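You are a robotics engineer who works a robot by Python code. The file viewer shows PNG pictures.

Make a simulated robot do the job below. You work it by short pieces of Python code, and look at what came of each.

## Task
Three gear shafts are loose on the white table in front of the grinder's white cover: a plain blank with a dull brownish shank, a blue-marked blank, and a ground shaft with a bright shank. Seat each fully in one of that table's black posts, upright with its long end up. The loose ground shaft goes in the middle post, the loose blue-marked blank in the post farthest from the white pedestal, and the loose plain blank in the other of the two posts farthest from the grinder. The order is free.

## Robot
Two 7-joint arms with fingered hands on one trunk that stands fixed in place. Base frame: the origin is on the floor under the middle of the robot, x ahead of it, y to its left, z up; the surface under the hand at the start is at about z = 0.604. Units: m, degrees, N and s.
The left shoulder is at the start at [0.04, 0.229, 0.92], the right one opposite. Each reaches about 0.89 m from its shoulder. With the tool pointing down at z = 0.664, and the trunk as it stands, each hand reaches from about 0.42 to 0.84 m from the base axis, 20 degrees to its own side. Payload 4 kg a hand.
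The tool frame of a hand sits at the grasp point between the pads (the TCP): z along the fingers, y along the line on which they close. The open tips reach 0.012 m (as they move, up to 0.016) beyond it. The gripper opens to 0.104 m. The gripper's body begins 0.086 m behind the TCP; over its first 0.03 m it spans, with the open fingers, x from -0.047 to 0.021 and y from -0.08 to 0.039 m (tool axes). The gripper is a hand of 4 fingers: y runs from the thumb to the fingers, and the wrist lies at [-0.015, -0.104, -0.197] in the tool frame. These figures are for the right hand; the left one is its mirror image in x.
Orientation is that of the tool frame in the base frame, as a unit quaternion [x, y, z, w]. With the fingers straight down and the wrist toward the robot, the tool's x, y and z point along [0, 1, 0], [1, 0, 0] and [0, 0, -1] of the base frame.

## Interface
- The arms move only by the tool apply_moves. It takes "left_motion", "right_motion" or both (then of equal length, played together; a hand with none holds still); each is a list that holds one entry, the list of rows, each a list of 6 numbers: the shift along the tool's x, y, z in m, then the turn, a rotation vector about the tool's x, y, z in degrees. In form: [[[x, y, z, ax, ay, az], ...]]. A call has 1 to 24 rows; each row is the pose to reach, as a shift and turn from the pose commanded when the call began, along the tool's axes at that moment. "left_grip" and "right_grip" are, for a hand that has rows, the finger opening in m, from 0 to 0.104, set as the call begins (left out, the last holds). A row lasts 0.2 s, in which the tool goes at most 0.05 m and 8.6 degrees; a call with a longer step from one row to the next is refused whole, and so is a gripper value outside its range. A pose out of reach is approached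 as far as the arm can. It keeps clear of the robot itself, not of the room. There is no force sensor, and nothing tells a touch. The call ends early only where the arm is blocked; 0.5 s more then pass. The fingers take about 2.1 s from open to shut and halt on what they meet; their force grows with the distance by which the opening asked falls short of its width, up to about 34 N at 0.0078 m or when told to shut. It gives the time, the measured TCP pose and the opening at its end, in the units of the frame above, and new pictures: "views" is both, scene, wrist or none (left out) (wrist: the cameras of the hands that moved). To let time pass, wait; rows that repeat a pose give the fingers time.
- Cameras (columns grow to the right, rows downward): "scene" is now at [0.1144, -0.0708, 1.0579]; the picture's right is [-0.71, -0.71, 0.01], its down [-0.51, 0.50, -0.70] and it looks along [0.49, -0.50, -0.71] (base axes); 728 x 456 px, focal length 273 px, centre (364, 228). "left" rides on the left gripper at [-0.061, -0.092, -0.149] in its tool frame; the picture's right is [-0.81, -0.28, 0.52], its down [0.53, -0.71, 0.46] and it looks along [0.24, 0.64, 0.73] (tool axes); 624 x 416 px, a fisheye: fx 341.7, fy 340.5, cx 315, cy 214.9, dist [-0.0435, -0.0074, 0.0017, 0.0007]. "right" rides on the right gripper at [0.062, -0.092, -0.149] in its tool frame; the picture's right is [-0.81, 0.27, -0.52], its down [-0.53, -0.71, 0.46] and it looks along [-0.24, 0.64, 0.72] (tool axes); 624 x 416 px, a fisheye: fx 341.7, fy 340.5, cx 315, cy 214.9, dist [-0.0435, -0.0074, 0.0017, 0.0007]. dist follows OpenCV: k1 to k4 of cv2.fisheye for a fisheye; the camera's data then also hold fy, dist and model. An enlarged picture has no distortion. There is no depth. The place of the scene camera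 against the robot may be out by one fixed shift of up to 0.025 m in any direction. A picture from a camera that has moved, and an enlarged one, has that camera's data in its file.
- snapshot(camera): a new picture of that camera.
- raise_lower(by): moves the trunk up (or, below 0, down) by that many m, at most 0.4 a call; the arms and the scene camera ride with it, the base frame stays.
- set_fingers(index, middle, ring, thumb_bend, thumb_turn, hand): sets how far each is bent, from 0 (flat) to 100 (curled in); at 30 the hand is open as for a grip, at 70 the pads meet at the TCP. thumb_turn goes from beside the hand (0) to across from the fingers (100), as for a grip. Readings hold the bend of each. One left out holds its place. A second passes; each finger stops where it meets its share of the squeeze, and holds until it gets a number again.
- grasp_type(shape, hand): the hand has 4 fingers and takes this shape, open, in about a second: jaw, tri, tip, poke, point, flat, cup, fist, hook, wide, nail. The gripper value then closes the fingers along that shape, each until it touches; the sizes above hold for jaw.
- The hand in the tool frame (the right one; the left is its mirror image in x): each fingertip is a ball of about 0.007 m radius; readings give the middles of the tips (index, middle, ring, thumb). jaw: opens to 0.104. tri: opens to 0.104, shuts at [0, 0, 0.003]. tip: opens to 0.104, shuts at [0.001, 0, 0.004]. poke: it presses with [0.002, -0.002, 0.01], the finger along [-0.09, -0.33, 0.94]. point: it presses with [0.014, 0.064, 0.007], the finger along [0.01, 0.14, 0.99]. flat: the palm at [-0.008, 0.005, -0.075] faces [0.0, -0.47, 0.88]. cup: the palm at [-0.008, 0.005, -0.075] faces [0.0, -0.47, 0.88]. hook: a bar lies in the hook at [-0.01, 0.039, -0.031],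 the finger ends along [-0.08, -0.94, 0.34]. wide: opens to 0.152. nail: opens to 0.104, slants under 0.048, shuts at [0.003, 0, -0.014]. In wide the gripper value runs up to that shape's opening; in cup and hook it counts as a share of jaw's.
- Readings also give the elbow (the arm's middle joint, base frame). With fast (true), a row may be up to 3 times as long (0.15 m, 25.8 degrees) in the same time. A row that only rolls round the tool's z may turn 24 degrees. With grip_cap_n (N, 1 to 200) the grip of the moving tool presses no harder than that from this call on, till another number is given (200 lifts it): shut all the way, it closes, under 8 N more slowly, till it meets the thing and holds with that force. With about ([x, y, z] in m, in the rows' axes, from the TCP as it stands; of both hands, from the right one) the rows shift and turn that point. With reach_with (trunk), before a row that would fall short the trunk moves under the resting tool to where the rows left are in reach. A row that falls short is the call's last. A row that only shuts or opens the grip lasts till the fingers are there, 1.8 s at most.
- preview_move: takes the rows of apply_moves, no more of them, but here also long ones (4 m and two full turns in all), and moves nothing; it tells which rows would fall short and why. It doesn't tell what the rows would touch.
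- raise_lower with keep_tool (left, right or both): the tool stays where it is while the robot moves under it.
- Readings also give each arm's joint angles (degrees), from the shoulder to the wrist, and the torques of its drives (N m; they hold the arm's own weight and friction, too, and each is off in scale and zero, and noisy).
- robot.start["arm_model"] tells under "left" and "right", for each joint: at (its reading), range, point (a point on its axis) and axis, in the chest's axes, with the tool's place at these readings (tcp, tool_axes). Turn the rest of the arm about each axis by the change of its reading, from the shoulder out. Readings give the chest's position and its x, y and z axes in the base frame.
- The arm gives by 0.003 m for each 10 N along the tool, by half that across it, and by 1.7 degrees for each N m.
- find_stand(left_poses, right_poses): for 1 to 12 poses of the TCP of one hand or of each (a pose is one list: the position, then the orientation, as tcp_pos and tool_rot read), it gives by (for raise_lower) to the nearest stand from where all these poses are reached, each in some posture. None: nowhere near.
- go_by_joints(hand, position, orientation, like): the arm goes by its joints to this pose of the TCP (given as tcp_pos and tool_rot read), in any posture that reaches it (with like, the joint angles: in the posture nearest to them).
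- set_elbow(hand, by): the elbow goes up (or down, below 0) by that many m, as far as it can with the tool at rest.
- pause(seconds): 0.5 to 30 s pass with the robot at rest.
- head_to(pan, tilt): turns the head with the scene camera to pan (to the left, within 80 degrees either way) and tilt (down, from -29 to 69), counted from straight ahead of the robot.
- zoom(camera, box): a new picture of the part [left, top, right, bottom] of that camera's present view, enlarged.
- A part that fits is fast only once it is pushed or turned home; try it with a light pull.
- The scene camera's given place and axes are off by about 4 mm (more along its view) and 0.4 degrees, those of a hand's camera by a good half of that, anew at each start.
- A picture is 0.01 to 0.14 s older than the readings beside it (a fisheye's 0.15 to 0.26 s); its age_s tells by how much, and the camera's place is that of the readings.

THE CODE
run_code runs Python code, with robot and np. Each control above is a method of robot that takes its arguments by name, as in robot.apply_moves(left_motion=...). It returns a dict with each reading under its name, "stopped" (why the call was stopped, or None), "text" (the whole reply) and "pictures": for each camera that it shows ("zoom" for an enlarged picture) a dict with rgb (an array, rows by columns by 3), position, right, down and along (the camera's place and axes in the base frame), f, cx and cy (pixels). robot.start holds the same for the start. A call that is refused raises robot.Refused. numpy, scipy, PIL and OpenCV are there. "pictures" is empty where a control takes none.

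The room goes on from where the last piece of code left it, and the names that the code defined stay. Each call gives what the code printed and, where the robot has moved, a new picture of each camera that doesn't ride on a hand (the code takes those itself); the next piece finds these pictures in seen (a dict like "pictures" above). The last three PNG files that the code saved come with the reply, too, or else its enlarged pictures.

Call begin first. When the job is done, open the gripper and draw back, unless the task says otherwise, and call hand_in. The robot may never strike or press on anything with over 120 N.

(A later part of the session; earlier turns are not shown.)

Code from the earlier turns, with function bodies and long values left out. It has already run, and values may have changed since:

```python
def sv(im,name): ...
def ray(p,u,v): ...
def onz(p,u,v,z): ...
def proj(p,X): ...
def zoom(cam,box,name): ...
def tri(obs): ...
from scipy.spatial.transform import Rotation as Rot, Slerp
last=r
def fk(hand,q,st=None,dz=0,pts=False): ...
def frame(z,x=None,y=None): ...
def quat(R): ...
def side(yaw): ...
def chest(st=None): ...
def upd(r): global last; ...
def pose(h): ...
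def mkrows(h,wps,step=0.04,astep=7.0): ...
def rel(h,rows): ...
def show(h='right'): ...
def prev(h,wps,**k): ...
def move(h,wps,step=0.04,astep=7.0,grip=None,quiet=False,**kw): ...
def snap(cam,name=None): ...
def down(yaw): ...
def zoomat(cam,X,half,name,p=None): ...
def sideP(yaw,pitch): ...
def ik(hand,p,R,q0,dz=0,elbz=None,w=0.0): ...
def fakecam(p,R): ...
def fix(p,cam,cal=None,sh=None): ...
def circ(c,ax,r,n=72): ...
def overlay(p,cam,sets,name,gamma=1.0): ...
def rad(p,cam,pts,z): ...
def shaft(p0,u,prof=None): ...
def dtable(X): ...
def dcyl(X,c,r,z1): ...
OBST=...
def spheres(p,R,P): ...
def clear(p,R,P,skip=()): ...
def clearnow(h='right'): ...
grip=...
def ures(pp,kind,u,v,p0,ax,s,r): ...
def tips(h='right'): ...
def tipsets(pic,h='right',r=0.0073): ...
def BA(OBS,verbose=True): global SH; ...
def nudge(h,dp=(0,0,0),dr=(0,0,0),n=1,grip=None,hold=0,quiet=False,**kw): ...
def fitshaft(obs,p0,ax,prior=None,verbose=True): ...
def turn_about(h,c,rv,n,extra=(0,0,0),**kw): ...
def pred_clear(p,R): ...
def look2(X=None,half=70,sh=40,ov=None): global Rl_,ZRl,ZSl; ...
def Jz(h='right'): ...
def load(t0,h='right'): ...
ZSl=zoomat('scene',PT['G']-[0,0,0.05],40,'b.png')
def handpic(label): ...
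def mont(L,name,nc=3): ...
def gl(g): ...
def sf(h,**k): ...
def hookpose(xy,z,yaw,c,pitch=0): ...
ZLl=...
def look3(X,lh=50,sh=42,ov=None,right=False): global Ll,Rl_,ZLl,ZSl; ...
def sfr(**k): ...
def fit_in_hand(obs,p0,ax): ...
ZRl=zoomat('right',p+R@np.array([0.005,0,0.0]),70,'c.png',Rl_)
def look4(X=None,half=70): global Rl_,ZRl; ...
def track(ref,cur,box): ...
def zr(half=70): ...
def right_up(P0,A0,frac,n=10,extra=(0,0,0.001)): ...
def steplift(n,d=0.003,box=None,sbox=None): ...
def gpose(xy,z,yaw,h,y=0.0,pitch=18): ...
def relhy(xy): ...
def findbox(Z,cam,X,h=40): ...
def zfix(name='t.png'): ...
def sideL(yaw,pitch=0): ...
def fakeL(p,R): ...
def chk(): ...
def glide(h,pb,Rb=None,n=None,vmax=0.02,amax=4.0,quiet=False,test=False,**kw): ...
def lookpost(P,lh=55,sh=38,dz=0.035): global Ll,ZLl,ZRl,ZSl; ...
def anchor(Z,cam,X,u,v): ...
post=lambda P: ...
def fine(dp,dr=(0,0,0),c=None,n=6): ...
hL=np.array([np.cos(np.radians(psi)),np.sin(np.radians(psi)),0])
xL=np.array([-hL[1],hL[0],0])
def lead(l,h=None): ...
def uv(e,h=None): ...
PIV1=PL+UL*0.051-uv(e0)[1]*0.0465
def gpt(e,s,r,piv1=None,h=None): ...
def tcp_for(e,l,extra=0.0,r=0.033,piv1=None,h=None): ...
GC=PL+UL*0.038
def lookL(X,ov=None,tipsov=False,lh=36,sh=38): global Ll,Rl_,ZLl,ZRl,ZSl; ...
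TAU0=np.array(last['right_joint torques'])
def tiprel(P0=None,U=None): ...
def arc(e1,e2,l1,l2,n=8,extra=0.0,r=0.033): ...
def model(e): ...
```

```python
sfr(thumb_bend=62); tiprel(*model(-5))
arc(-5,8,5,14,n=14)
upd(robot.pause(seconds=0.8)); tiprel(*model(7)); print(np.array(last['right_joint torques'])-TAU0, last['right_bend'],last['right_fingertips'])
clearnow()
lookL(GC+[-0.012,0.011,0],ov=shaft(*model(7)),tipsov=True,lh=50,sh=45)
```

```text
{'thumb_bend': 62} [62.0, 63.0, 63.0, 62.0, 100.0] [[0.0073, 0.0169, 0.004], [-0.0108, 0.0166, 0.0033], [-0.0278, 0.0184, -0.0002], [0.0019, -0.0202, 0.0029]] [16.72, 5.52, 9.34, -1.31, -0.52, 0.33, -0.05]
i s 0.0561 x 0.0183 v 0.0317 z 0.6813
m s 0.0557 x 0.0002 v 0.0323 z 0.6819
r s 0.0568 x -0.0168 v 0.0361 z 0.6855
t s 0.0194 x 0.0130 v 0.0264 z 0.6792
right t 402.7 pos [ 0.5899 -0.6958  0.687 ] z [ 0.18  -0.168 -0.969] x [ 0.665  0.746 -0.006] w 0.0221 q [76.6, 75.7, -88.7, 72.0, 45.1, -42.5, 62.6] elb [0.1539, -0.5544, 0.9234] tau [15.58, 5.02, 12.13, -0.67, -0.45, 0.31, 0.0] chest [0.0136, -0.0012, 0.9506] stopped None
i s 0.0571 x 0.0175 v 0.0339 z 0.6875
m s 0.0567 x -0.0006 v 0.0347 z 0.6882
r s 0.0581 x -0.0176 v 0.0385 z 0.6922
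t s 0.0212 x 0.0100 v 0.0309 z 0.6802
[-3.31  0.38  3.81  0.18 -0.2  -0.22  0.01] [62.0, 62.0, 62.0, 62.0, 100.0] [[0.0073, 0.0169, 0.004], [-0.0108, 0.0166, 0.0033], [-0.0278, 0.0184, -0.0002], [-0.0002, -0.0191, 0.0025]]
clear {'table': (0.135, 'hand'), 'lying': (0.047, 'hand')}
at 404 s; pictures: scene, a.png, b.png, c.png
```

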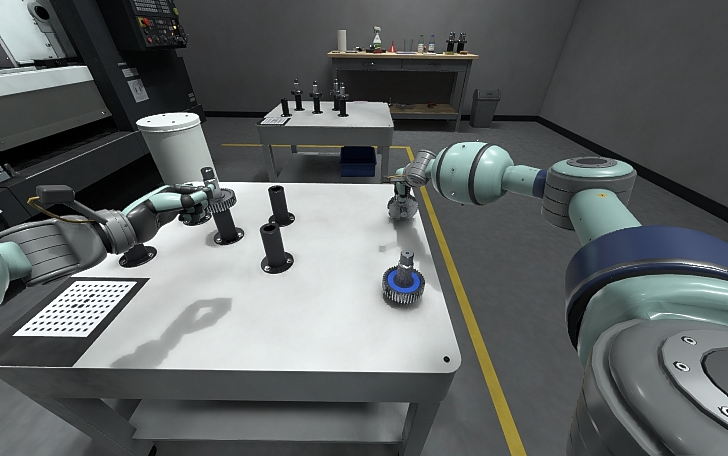

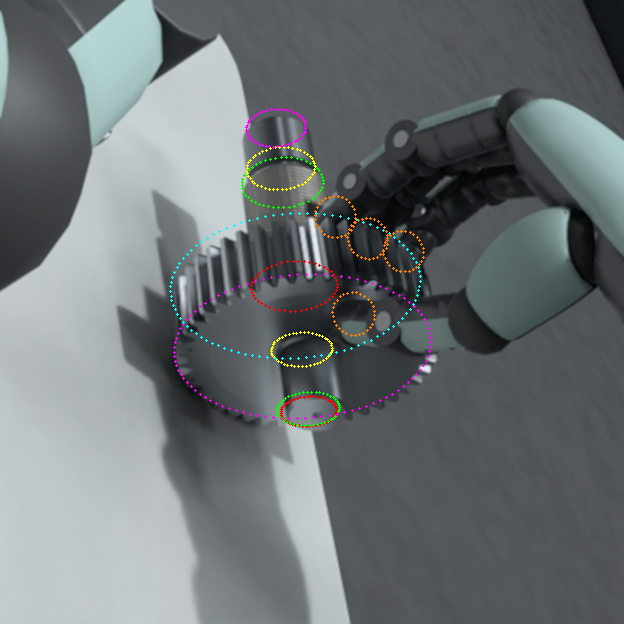

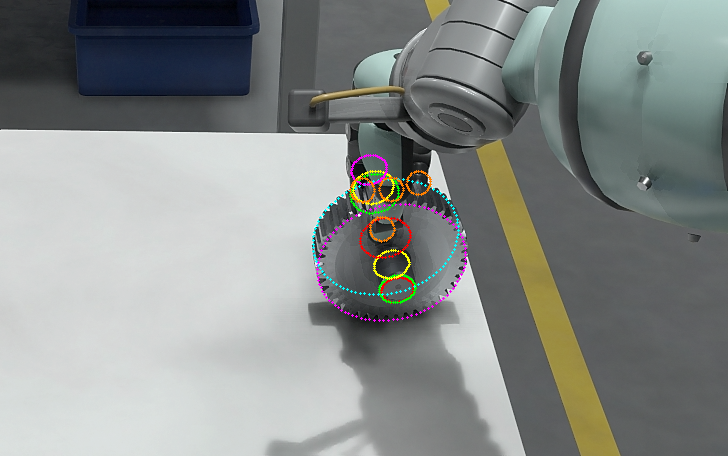

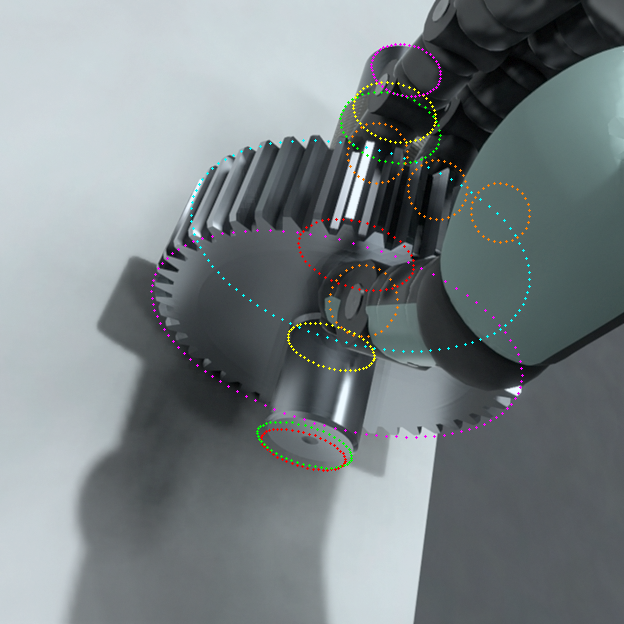

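```python
arc(8,26,14,27,n=16,r=0.031)
upd(robot.pause(seconds=0.8)); tiprel(*model(26)); print(np.array(last['right_joint torques'])-TAU0, last['right_bend'],last['right_fingertips'])
clearnow()
lookL(model(26)[0]+model(26)[1]*0.05,ov=shaft(*model(26)),tipsov=True,lh=55,sh=45)
```

```text
right t 407.4 pos [ 0.57   -0.6773  0.6853] z [ 0.336 -0.304 -0.892] x [ 0.667  0.745 -0.002] w 0.0219 q [68.8, 81.7, -87.9, 87.3, 15.2, -44.2, 91.9] elb [0.1163, -0.5662, 0.924] tau [10.03, 7.61, 10.17, 0.07, -0.37, 0.03, 0.07] chest [0.013, -0.0007, 0.9506] stopped None
i s 0.0572 x 0.0175 v 0.0330 z 0.6893
m s 0.0569 x -0.0006 v 0.0337 z 0.6899
r s 0.0577 x -0.0180 v 0.0370 z 0.6932
t s 0.0215 x 0.0091 v 0.0333 z 0.6740
[-7.03  1.57  1.99  0.18 -0.1  -0.43 -0.01] [62.0, 63.0, 63.0, 62.0, 100.0] [[0.0073, 0.0169, 0.004], [-0.0108, 0.0166, 0.0033], [-0.0282, 0.0174, 0.0], [-0.001, -0.0188, 0.0032]]
clear {'table': (0.122, 'hand'), 'blue': (0.072, 'fore'), 'lying': (0.054, 'hand')}
at 409 s; pictures: scene, a.png, b.png, c.png
```

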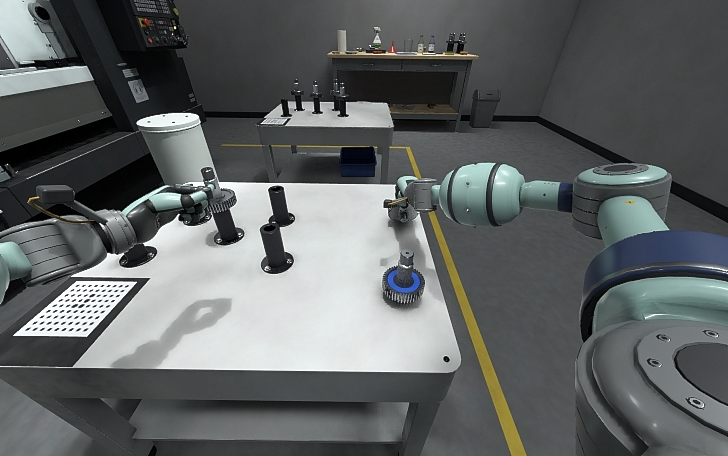

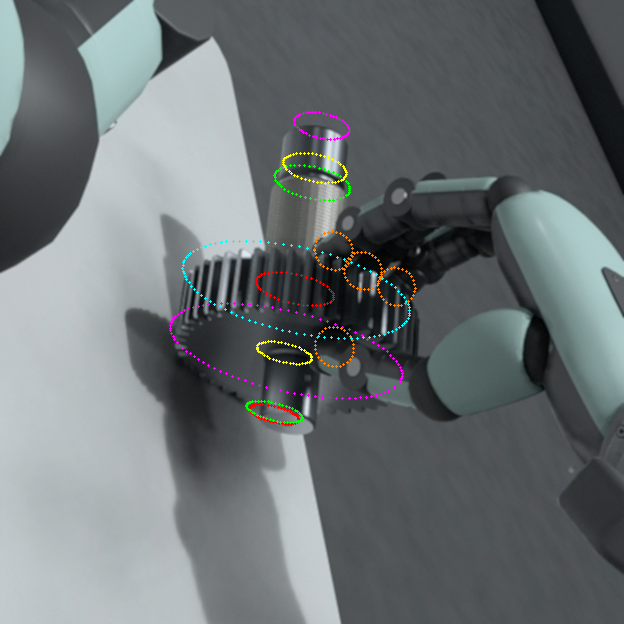

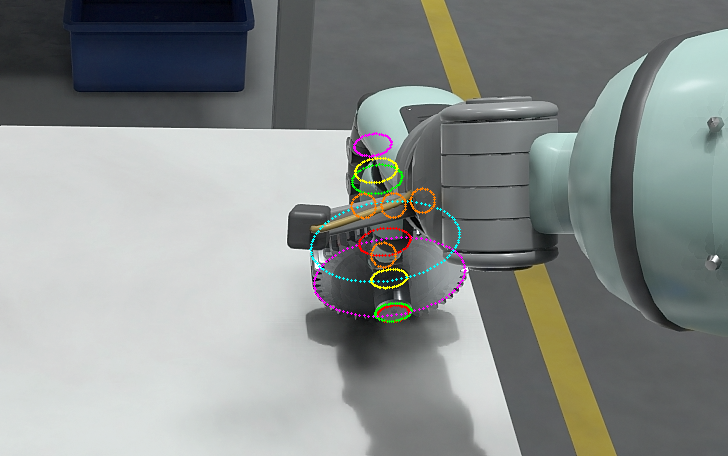

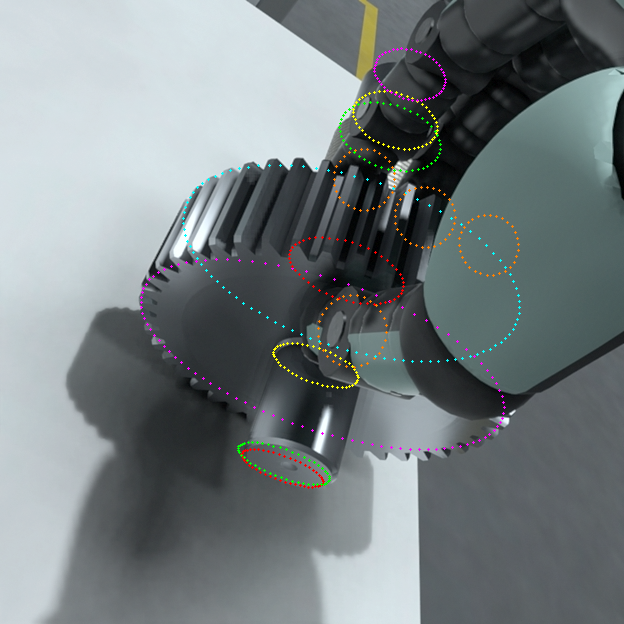

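```python
def g07(Z,n,g=0.7): sv((255*(Z['rgb']/255.)**g).astype(np.uint8),n)
def model2(e,dh=0,dx=0,daz=0):
    h=Rot.from_euler('z',daz,degrees=True).apply(hL); pv=PIV1+hL*dh+xL*dx
    return gpt(e,0,0,pv,h),uv(e,h)[0]
P0,U=model2(21,-0.005)
for Z,c,n in ((ZLl,'left','a.png'),(ZSl,'scene','b.png'),(ZRl,'right','c.png')): overlay(Z,c,shaft(P0,U),n,0.7)
tiprel(P0,U)
```

```text
i s 0.0548 x 0.0174 v 0.0336 z 0.6892
m s 0.0545 x -0.0007 v 0.0343 z 0.6898
r s 0.0550 x -0.0181 v 0.0377 z 0.6931
t s 0.0192 x 0.0091 v 0.0308 z 0.6739
at 409 s; pictures: a.png, b.png, c.png
```

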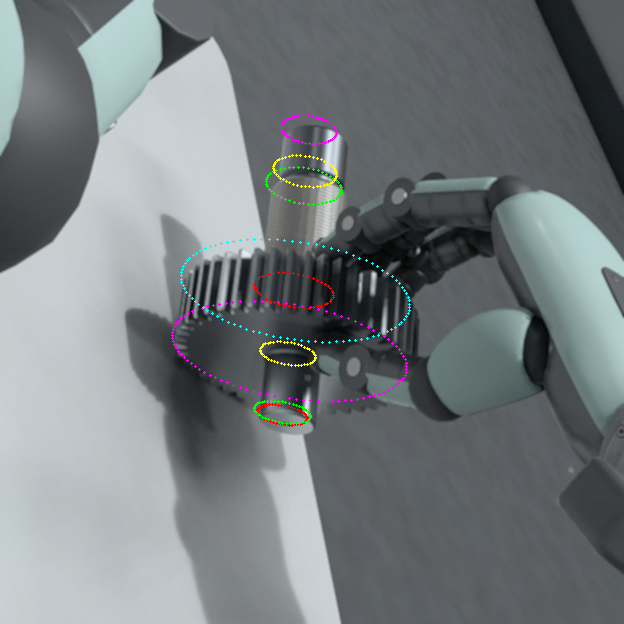

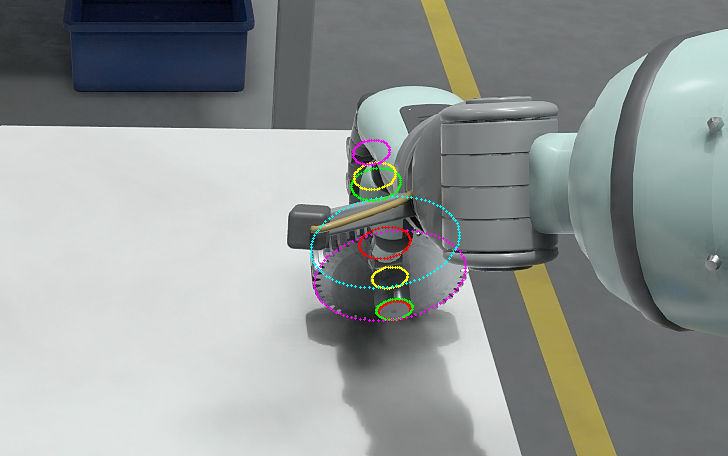

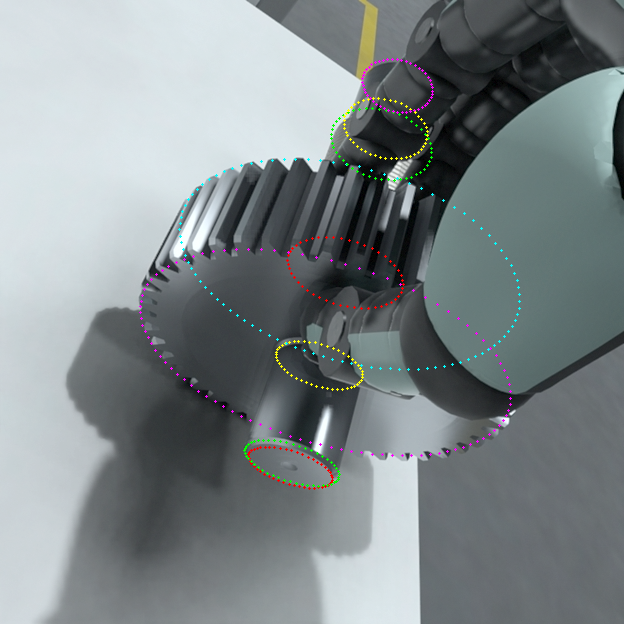

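```python
PIV1_0=PIV1.copy(); PIV1=PIV1_0-0.004*hL
print(pred_clear(*tcp_for(40,30,0,0.028)))
arc(23,40,27,30,n=16,r=0.028)
upd(robot.pause(seconds=0.8)); tiprel(*model(40)); print(np.array(last['right_joint torques'])-TAU0, last['right_bend'],last['right_fingertips'])
clearnow()
lookL(model(40)[0]+model(40)[1]*0.05,ov=shaft(*model(40)),tipsov=True,lh=55,sh=45)
```

```text
{'table': (0.108, 'hand'), 'blue': (0.042, 'fore'), 'lying': (0.063, 'hand')}
right t 412.1 pos [ 0.5549 -0.658   0.6737] z [ 0.377 -0.338 -0.863] x [0.673 0.74  0.004] w 0.022 q [64.9, 83.5, -88.3, 93.4, 5.1, -48.4, 102.7] elb [0.1023, -0.5666, 0.9219] tau [12.56, 10.2, 12.81, -1.29, -1.07, -0.3, -0.05] chest [0.0133, -0.001, 0.9505] stopped None
i s 0.0511 x 0.0201 v 0.0286 z 0.6781
m s 0.0504 x 0.0025 v 0.0306 z 0.6792
r s 0.0541 x -0.0129 v 0.0315 z 0.6823
t s 0.0156 x 0.0130 v 0.0343 z 0.6596
[-4.99  3.72  5.44 -0.56 -0.8  -0.73  0.04] [65.0, 66.0, 62.0, 61.0, 100.0] [[0.006, 0.0144, 0.0035], [-0.0116, 0.0135, 0.0016], [-0.027, 0.0171, 0.0001], [-0.0013, -0.0215, 0.0038]]
clear {'table': (0.105, 'hand'), 'blue': (0.038, 'fore'), 'lying': (0.063, 'hand')}
at 413 s; pictures: scene, a.png, b.png, c.png
```

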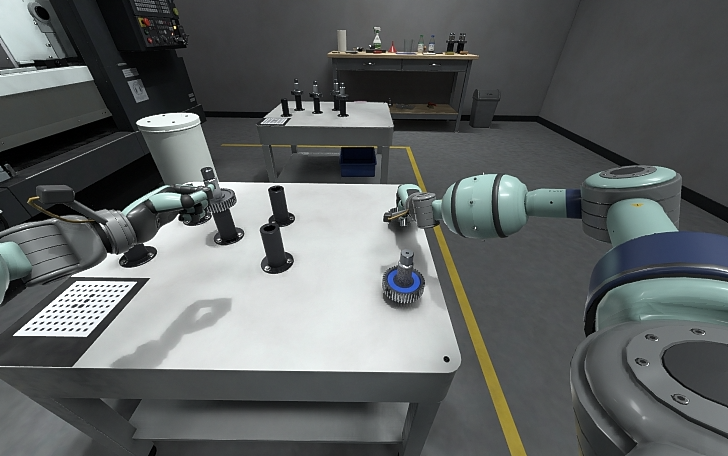

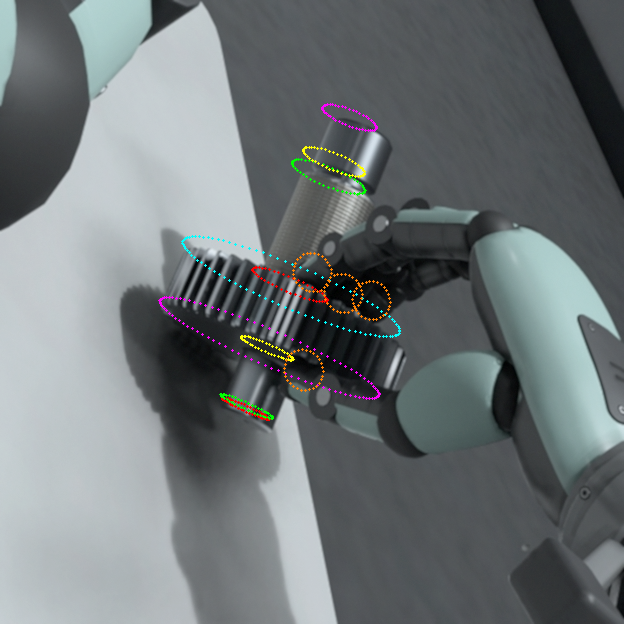

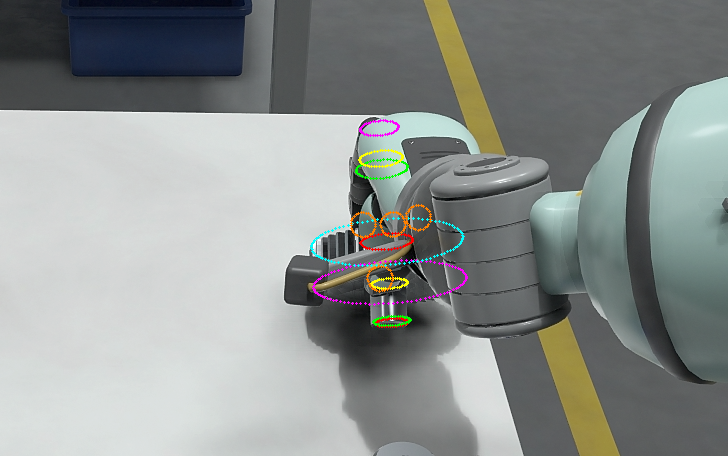

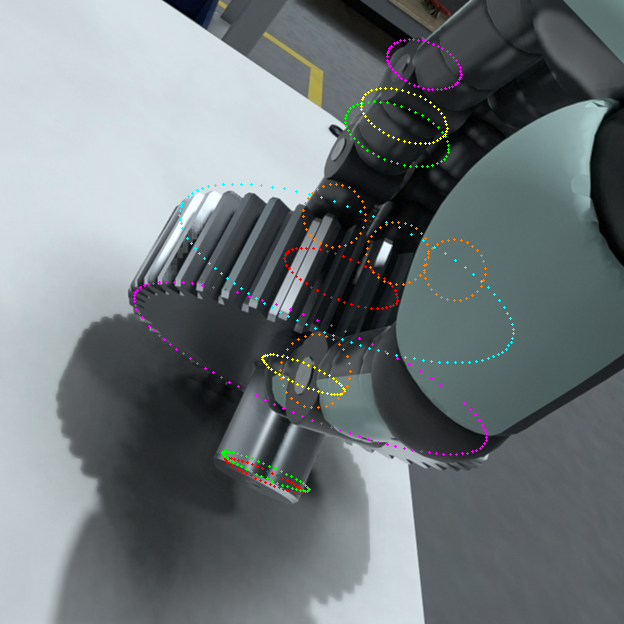

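```python
for e,l in [(50,29),(57,28),(57,26)]:
    print(e,l,pred_clear(*tcp_for(e,l,0,0.027)))
arc(40,49,30,29,n=12,r=0.027)
upd(robot.pause(seconds=0.8)); tiprel(*model(51)); print(np.array(last['right_joint torques'])-TAU0, last['right_bend'],last['right_fingertips'])
clearnow()
lookL(model(51)[0]+model(51)[1]*0.05,ov=shaft(*model(51)),tipsov=True,lh=55,sh=45)
```

```text
50 29 {'table': (0.104, 'hand'), 'blue': (0.034, 'fore'), 'lying': (0.069, 'hand')}
57 28 {'table': (0.101, 'hand'), 'blue': (0.03, 'fore'), 'lying': (0.074, 'hand')}
57 26 {'table': (0.105, 'hand'), 'blue': (0.037, 'fore'), 'lying': (0.072, 'hand')}
right t 415.9 pos [ 0.5449 -0.6544  0.6714] z [ 0.363 -0.327 -0.873] x [ 0.666  0.746 -0.003] w 0.0224 q [64.5, 84.8, -88.3, 95.5, 6.2, -48.5, 101.6] elb [0.0946, -0.5707, 0.9263] tau [12.01, 10.07, 13.38, -0.87, -1.09, -0.33, 0.06] chest [0.0134, -0.0011, 0.9506] stopped None
i s 0.0562 x 0.0167 v 0.0285 z 0.6753
m s 0.0561 x -0.0009 v 0.0306 z 0.6765
r s 0.0601 x -0.0163 v 0.0307 z 0.6796
t s 0.0213 x 0.0099 v 0.0420 z 0.6566
[-6.08  3.33  4.93 -0.48 -0.71 -0.75  0.04] [65.0, 66.0, 62.0, 61.0, 100.0] [[0.006, 0.0144, 0.0035], [-0.0116, 0.0135, 0.0016], [-0.027, 0.0171, 0.0001], [-0.0007, -0.0231, 0.0039]]
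clear {'table': (0.104, 'hand'), 'blue': (0.035, 'fore'), 'lying': (0.07, 'hand')}
at 417 s; pictures: scene, a.png, b.png, c.png
```

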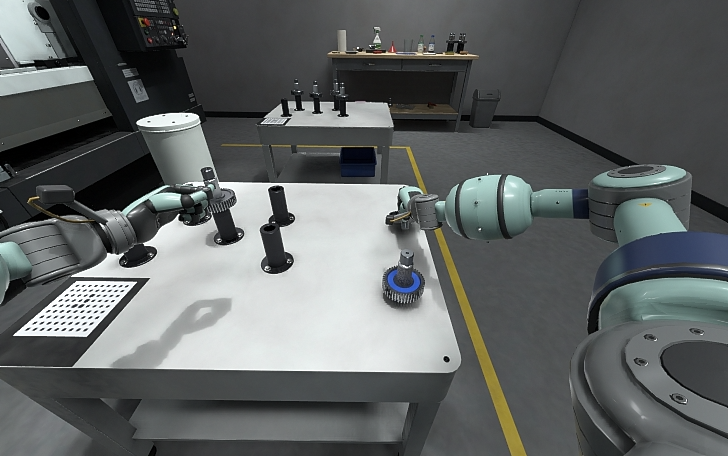

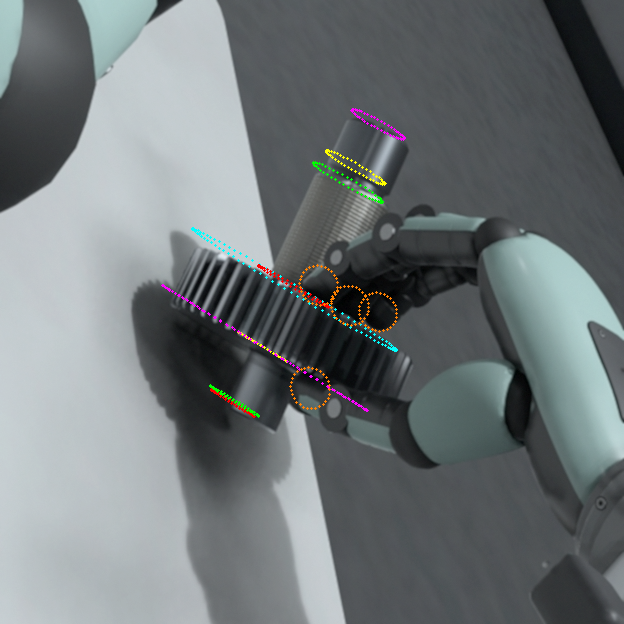

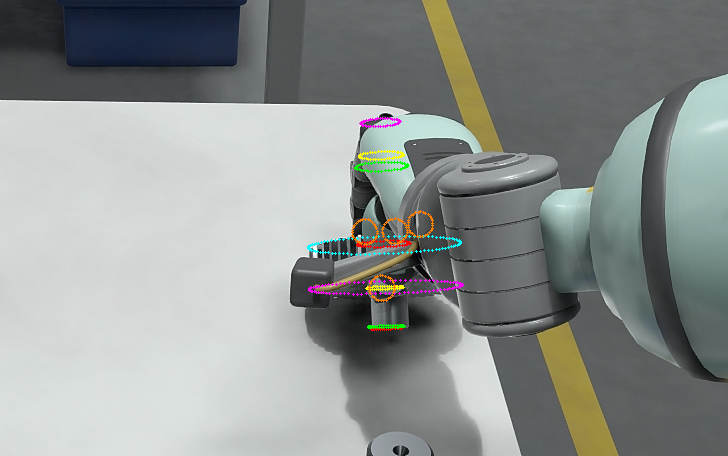

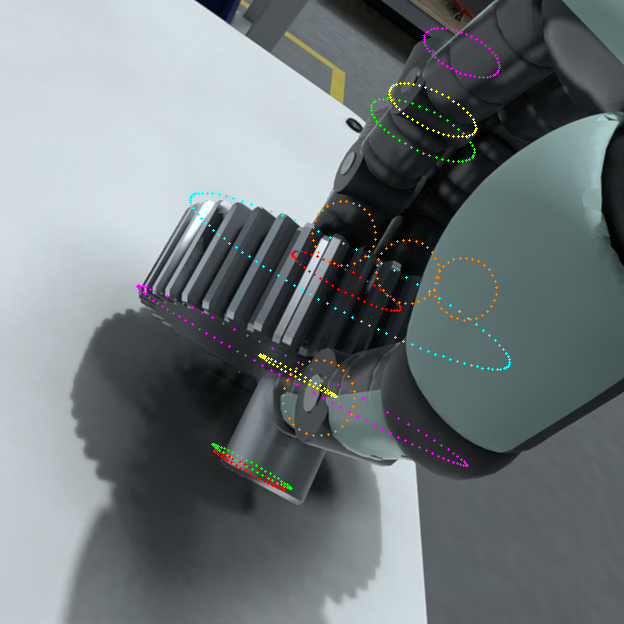

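```python
arc(49,54,29,28.5,n=8,r=0.028)
upd(robot.pause(seconds=0.6)); print(np.array(last['right_joint torques'])-TAU0, last['right_bend'],last['right_fingertips'])
clearnow()
sfr(thumb_bend=57)
P0,U=model2(55,-0.003)
tiprel(P0,U)
lookL(P0+U*0.05,ov=shaft(P0,U),tipsov=True,lh=55,sh=45)
```

```text
right t 418.9 pos [ 0.5417 -0.6519  0.6699] z [ 0.361 -0.316 -0.878] x [0.664 0.748 0.003] w 0.0227 q [64.3, 85.3, -88.2, 96.4, 6.8, -48.5, 101.8] elb [0.0948, -0.5674, 0.9282] tau [11.5, 9.44, 13.29, -0.09, -0.96, -0.16, 0.1] chest [0.0134, -0.0011, 0.9506] stopped None
[-6.43  3.61  4.76 -0.39 -0.8  -0.63  0.1 ] [65.0, 66.0, 62.0, 61.0, 100.0] [[0.006, 0.0144, 0.0035], [-0.0116, 0.0135, 0.0016], [-0.027, 0.0171, 0.0001], [-0.0007, -0.0231, 0.0039]]
clear {'table': (0.104, 'hand'), 'blue': (0.034, 'fore'), 'lying': (0.072, 'hand')}
{'thumb_bend': 57} [61.0, 55.0, 62.0, 56.0, 100.0] [[0.0063, 0.0176, 0.0044], [-0.013, 0.0288, 0.0014], [-0.027, 0.0171, 0.0001], [-0.0012, -0.0292, 0.0039]] [10.89, 8.38, 12.19, -1.22, -0.95, -0.07, 0.09]
i s 0.0609 x 0.0165 v 0.0251 z 0.6743
m s 0.0722 x -0.0028 v 0.0226 z 0.6822
r s 0.0623 x -0.0169 v 0.0290 z 0.6777
t s 0.0193 x 0.0089 v 0.0466 z 0.6525
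at 422 s; pictures: scene, a.png, b.png, c.png
```

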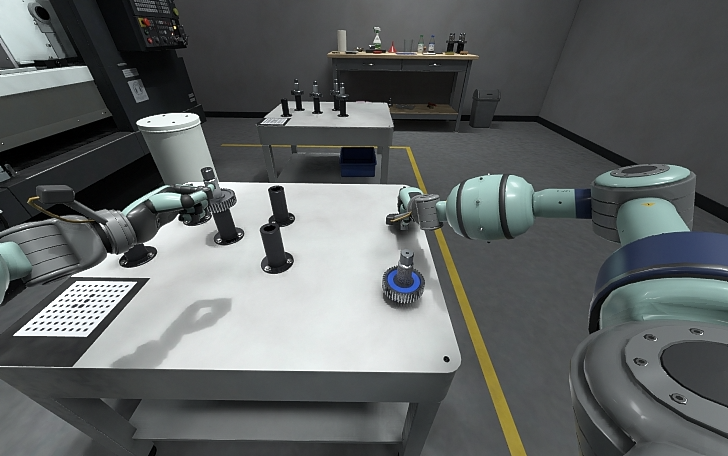

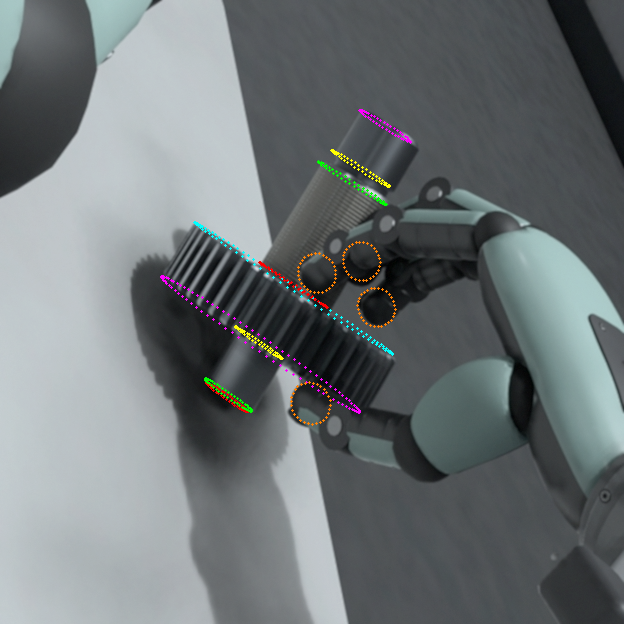

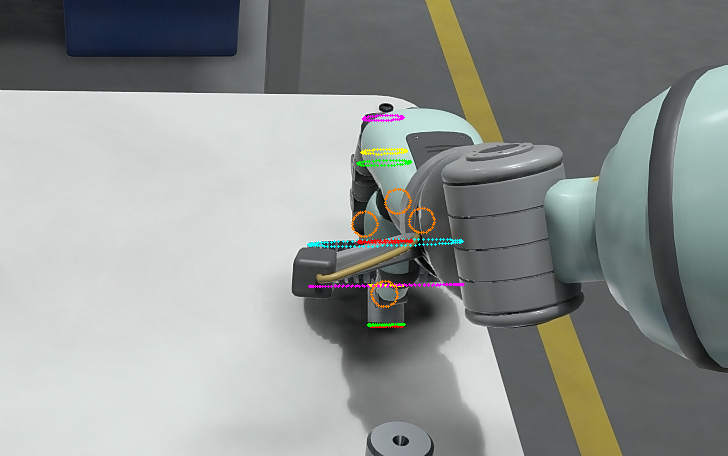

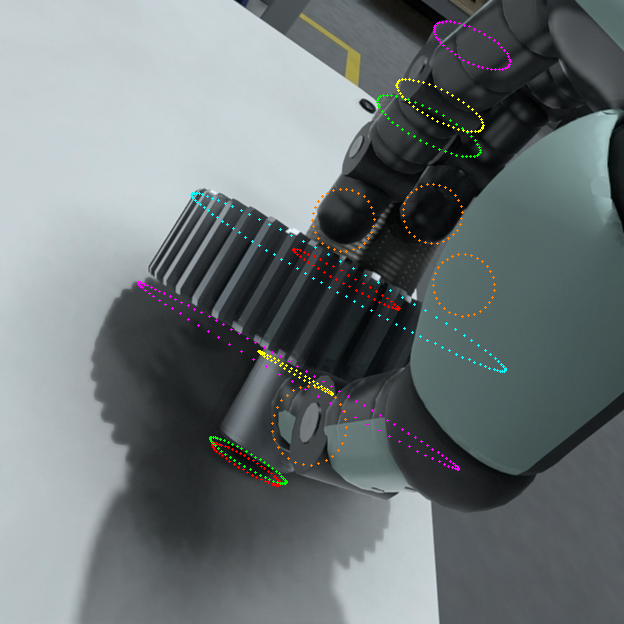

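```python
sfr(thumb_bend=45)
p,R=pose('right'); vv=uv(56)[1]
p2=p+vv*0.012+uv(56)[0]*0.002
print(pred_clear(p2,R))
glide('right',p2,R,vmax=0.003)
upd(robot.pause(seconds=0.5)); print(last['right_bend'],last['right_fingertips'])
tiprel(P0,U); clearnow()
lookL(P0+U*0.05,ov=shaft(P0,U),tipsov=True,lh=55,sh=45)
```

```text
{'thumb_bend': 45} [61.0, 52.0, 62.0, 49.0, 100.0] [[0.0063, 0.0176, 0.0044], [-0.0155, 0.0331, 0.0], [-0.027, 0.0171, 0.0001], [-0.0033, -0.0411, 0.0023]] [10.63, 8.71, 11.27, -0.28, -0.63, -0.1, -0.01]
{'table': (0.113, 'hand'), 'blue': (0.036, 'fore')}
right t 425.1 pos [ 0.5343 -0.6436  0.6786] z [ 0.357 -0.312 -0.881] x [0.664 0.748 0.004] w 0.0447 q [64.7, 86.7, -87.7, 99.2, 8.0, -50.1, 100.6] elb [0.0852, -0.5754, 0.9305] tau [10.68, 8.8, 11.56, -0.3, -0.63, -0.09, -0.08] chest [0.0131, -0.0008, 0.9506] stopped None
[61.0, 52.0, 62.0, 49.0, 100.0] [[0.0063, 0.0176, 0.0044], [-0.0155, 0.0331, 0.0], [-0.027, 0.0171, 0.0001], [-0.0033, -0.0411, 0.0023]]
i s 0.0629 x 0.0179 v 0.0376 z 0.6831
m s 0.0787 x -0.0039 v 0.0344 z 0.6942
r s 0.0644 x -0.0154 v 0.0415 z 0.6865
t s 0.0114 x 0.0082 v 0.0658 z 0.6571
clear {'table': (0.113, 'hand'), 'blue': (0.036, 'fore')}
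at 426 s; pictures: scene, a.png, b.png, c.png
```

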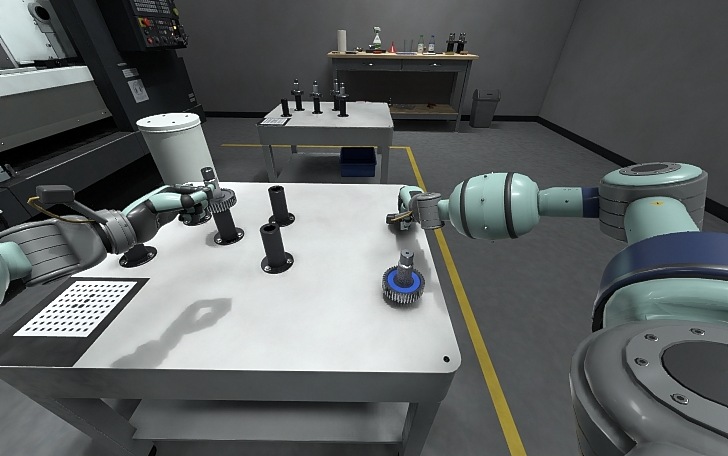

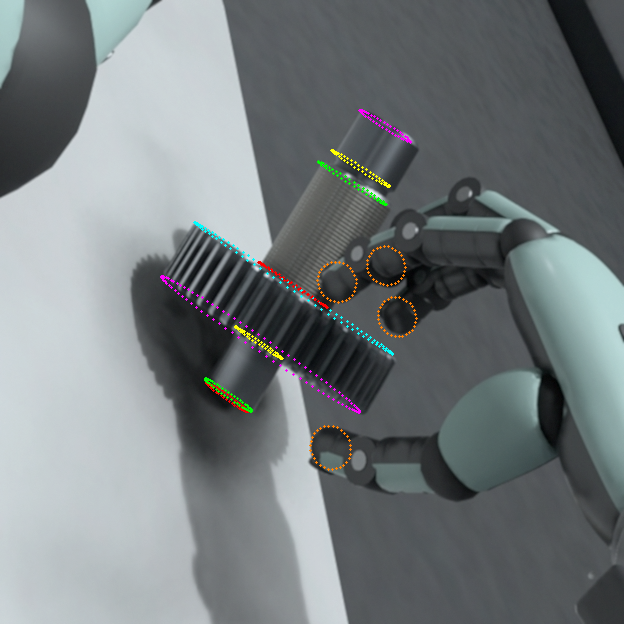

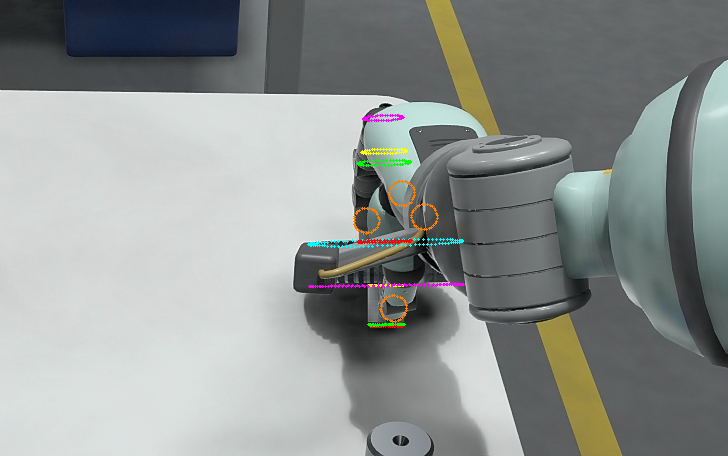

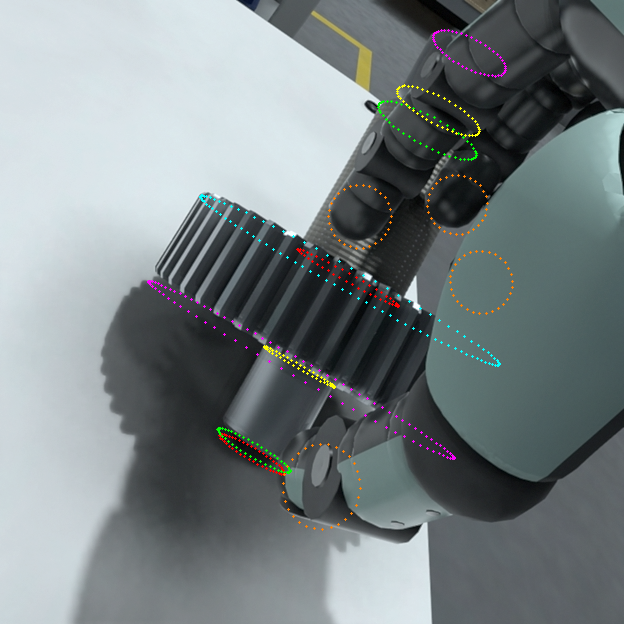

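```python
p,R=pose('right')
p2=p+vv*0.02+np.array([0,0,0.015]); glide('right',p2,lead(24),vmax=0.01,quiet=True)
p3=p2+np.array([0,0,0.075]); print(pred_clear(p3,lead(20))); glide('right',p3,lead(20),vmax=0.02)
lookL(P0+U*0.06,ov=shaft(P0,U),lh=55,sh=45)
print(P0,U)
def rolled(P0,U,yaw,s,h,y=0.0,pitch=18):
    # standard grasp frame for an upright shaft, carried over to the leaning one
    ax=np.cross([0,0,1],U); ang=np.arcsin(np.linalg.norm(ax)); 
    Q=Rot.from_rotvec(ax/np.linalg.norm(ax)*ang).as_matrix() if ang>1e-6 else np.eye(3)
    p,R=gpose((0,0),s,yaw,h,y,pitch)
    return np.array(P0)+Q@p,Q@R
for yaw in [0,15,30,45,60]:
    for q0 in ([75,50,-70,70,0,-20,0],[-20,50,30,70,0,0,0],[75,50,-70,70,60,-20,60]):
        p,R=rolled(P0,U,yaw,0.080,-0.005)
        q,er,ea,PP=ik('right',p,R,q0,elbz=0.88)
        print(yaw,p.round(3),R[:,2].round(2),np.round(q),round(er,4),round(ea,1),'wr',PP[5].round(3),clear(p,R,PP,skip=('lying',)))
```

```text
{'table': (0.225, 'hand')}
right t 429.2 pos [ 0.5223 -0.632   0.7799] z [ 0.252 -0.233 -0.939] x [ 0.671  0.742 -0.004] w 0.0447 q [73.7, 91.4, -76.9, 104.5, 35.8, -59.0, 72.7] elb [0.0613, -0.5739, 0.9527] tau [9.9, 5.34, 12.58, -0.08, -0.71, 0.14, 0.04] chest [0.0131, -0.0009, 0.9506] stopped None
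[ 0.53572095 -0.66047815  0.6099925 ] [ 0.42753052 -0.382371    0.81915204]
0 [ 0.574 -0.691  0.673] [ 0.72  0.2  -0.66] [ 32.  77. -37.  75.  55. -48. 123.] 0.0 0.0 wr [ 0.431 -0.63   0.834] {'table': (0.085, 'hand')}
0 [ 0.574 -0.691  0.673] [ 0.72  0.2  -0.66] [ 79.  10.  97.  75. -45. -59.  20.] 0.0 0.0 wr [ 0.431 -0.63   0.834] {'table': (0.085, 'hand'), 'blue': (0.06, 'fore')}
0 [ 0.574 -0.691  0.673] [ 0.72  0.2  -0.66] [ 32.  77. -37.  75.  55. -48. 123.] 0.0 0.0 wr [ 0.431 -0.63   0.834] {'table': (0.085, 'hand')}
15 [ 0.574 -0.689  0.674] [ 0.72  0.43 -0.55] [ 29.  77. -34.  66.  83. -37.  92.] 0.0 0.0 wr [ 0.408 -0.68   0.823] {'table': (0.075, 'hand')}
15 [ 0.574 -0.689  0.674] [ 0.72  0.43 -0.55] [ 29.  77. -34.  66.  83. -37.  92.] 0.0 0.0 wr [ 0.408 -0.68   0.823] {'table': (0.075, 'hand')}
15 [ 0.574 -0.689  0.674] [ 0.72  0.43 -0.55] [ 29.  77. -34.  66.  83. -37.  92.] 0.0 0.0 wr [ 0.408 -0.68   0.823] {'table': (0.075, 'hand')}
30 [ 0.574 -0.688  0.675] [ 0.65  0.63 -0.42] [ 44.  75. -52.  49. 126. -40.  49.] 0.0 0.0 wr [ 0.397 -0.731  0.804] {'table': (0.065, 'hand')}
30 [ 0.574 -0.688  0.675] [ 0.65  0.63 -0.42] [ 43.  75. -52.  49. 126. -40.  49.] 0.0 0.0 wr [ 0.397 -0.731  0.804] {'table': (0.065, 'hand')}
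30 [ 0.574 -0.688  0.675] [ 0.65  0.63 -0.42] [ 44.  75. -52.  49. 126. -40.  49.] 0.0 0.0 wr [ 0.397 -0.731  0.804] {'table': (0.065, 'hand')}
45 [ 0.573 -0.687  0.675] [ 0.53  0.8  -0.28] [  60.   59.  -62.   11.  -36.   66. -162.] 0.0046 1.4 wr [ 0.395 -0.772  0.782] {'table': (0.053, 'hand')}
45 [ 0.573 -0.687  0.675] [ 0.53  0.8  -0.28] [ 56.  56.  -7.  10.  92. -70.  21.] 0.0046 1.4 wr [ 0.395 -0.772  0.782] {'table': (0.053, 'hand')}
45 [ 0.573 -0.687  0.675] [ 0.53  0.8  -0.28] [ 62.  60. -72.  11. 153. -66.  18.] 0.0046 1.4 wr [ 0.395 -0.772  0.782] {'table': (0.053, 'hand')}
60 [ 0.573 -0.687  0.676] [ 0.37  0.92 -0.14] [  56.   59.  -51.   11.  -37.   72. -167.] 0.0279 8.9 wr [ 0.384 -0.775  0.768] {'table': (0.04, 'hand')}
60 [ 0.573 -0.687  0.676] [ 0.37  0.92 -0.14] [ 53.  57. -15.  11. 109. -75.  14.] 0.0279 8.9 wr [ 0.384 -0.775  0.768] {'table': (0.04, 'hand')}
60 [ 0.573 -0.687  0.676] [ 0.37  0.92 -0.14] [ 58.  60. -64.  11. 154. -72.  12.] 0.0279 8.9 wr [ 0.384 -0.775  0.768] {'table': (0.04, 'hand')}
at 430 s; pictures: scene, a.png, b.png, c.png
```

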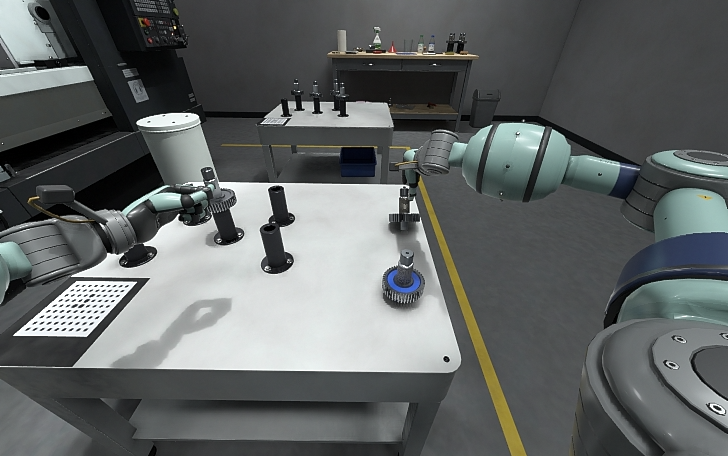

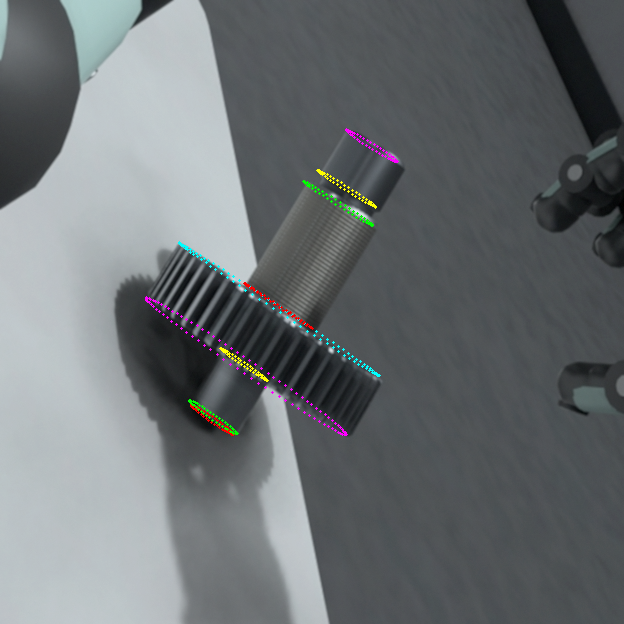

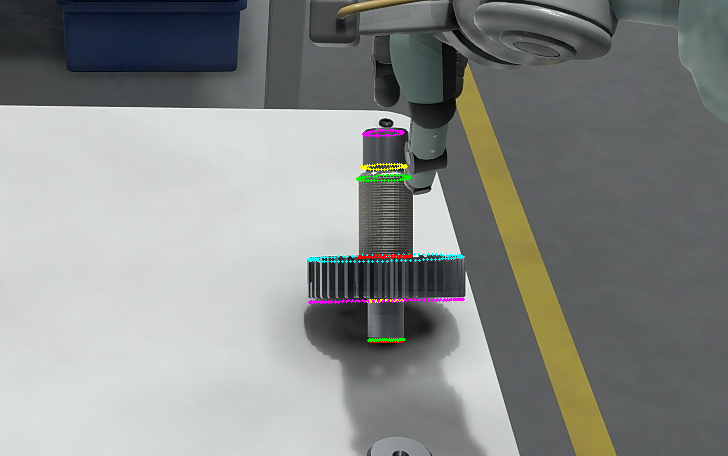

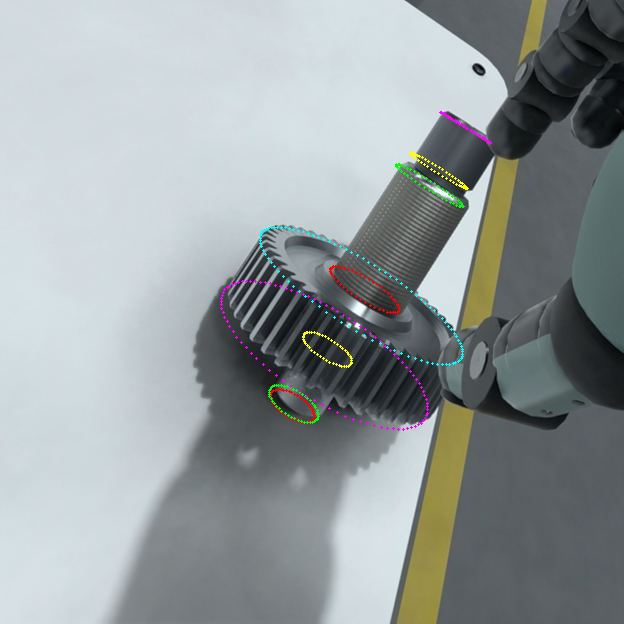

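```python
PLn,ULn=P0.copy(),U.copy()
OBST['lying']=[(PLn[:2]+ULn[:2]*0.04,0.047,0.675)]
upd(robot.grasp_type(shape='tip',hand='right')); grip('right',0.07,2)
YW=25
pa,Ra=rolled(PLn,ULn,YW,0.135,0.07); pb,Rb=rolled(PLn,ULn,YW,0.10,0.035)
pa=pa+[0,0,0.02]
print(pa,pb,pose('right')[0])
prev('right',[(pa,Ra),(pb,Rb)])
for p,R in ((pa,Ra),(pb,Rb)):
    q,er,ea,PP=ik('right',p,R,[38,76,-45,55,110,-38,65],elbz=0.9); print(np.round(q),er,clear(p,R,PP))
```

```text
w 0.0748 [42.0, 93.0, 95.0, 41.0, 100.0] [[-0.0007, 0.0421, 0.004], [-0.0088, -0.0044, -0.0482], [-0.0252, -0.0068, -0.0557], [0.0012, -0.0432, 0.0036]] None
[ 0.53371197 -0.74500494  0.75638944] [ 0.5486112  -0.7151686   0.69981341] [ 0.5224 -0.6319  0.7798]
preview: every row is in reach
right fingertips at the last pose, as now bent (base frame): [[0.565, -0.747, 0.675], [0.51, -0.738, 0.717], [0.493, -0.737, 0.711], [0.54, -0.68, 0.721]]
[ 32.  79. -24.  50. 108. -52.  58.] 2.662176161069674e-08 {'table': (0.166, 'hand')}
[ 37.  81. -45.  55. 119. -39.  58.] 5.6677972198392815e-09 {'table': (0.102, 'hand'), 'lying': (0.053, 'hand')}
at 432 s; pictures: scene
```

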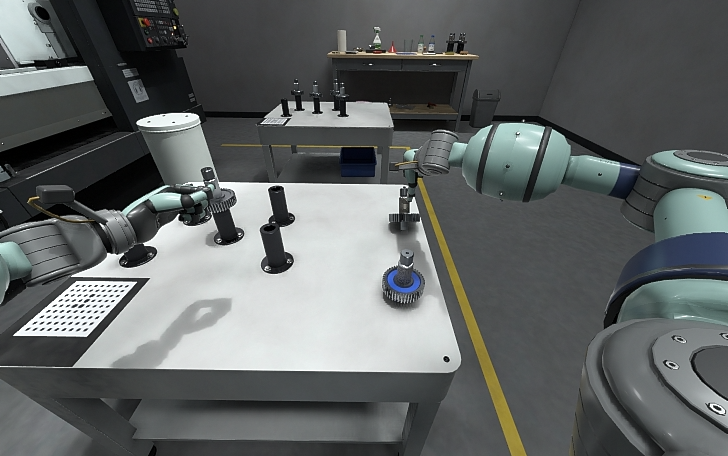

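```python
move('right',[(pa+[0,0,0.025],Ra)],step=0.02,astep=5)
clearnow()
glide('right',pb,Rb,vmax=0.015); clearnow()
def rel_shaft(P0,U):
    p,R=pose('right'); hv=R[:,2]-U*(R[:,2]@U); hv/=np.linalg.norm(hv); yv=np.cross(hv,U)
    d=P0-p; s=-(d@U); print('s %.4f h %.4f y %.4f'%(s,d@hv,d@yv),'axis in tool',(R.T@U).round(3)); return s,d@hv,d@yv,hv,yv
rel_shaft(PLn,ULn)
lookL(PLn+ULn*0.07,ov=shaft(PLn,ULn),tipsov=True,lh=60,sh=45)
```

```text
right t 435.9 pos [ 0.5368 -0.7452  0.7795] z [ 0.677  0.575 -0.46 ] x [ 0.669 -0.219  0.71 ] w 0.0749 q [68.7, 83.4, -71.1, 48.8, 122.2, -49.5, 54.9] elb [0.1075, -0.5678, 0.9417] tau [9.75, 9.4, 9.81, 0.03, 0.41, 0.48, -0.02] chest [0.0129, -0.0001, 0.9551] stopped None
  err [ 0.0031 -0.0002 -0.0019] 0.71
clear {'table': (0.186, 'hand')}
right t 438.0 pos [ 0.5467 -0.7165  0.7006] z [ 0.681  0.561 -0.47 ] x [ 0.669 -0.216  0.711] w 0.0749 q [56.7, 82.4, -72.6, 54.8, 129.7, -35.8, 53.3] elb [0.1057, -0.5669, 0.9225] tau [9.88, 13.45, 9.53, -1.49, 0.35, 0.47, -0.05] chest [0.0127, 0.0, 0.955] stopped None
clear {'table': (0.103, 'hand'), 'lying': (0.055, 'hand')}
s 0.1003 h 0.0374 y -0.0003 axis in tool [ 0.951  0.005 -0.309]
at 438 s; pictures: scene, a.png, b.png, c.png
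```

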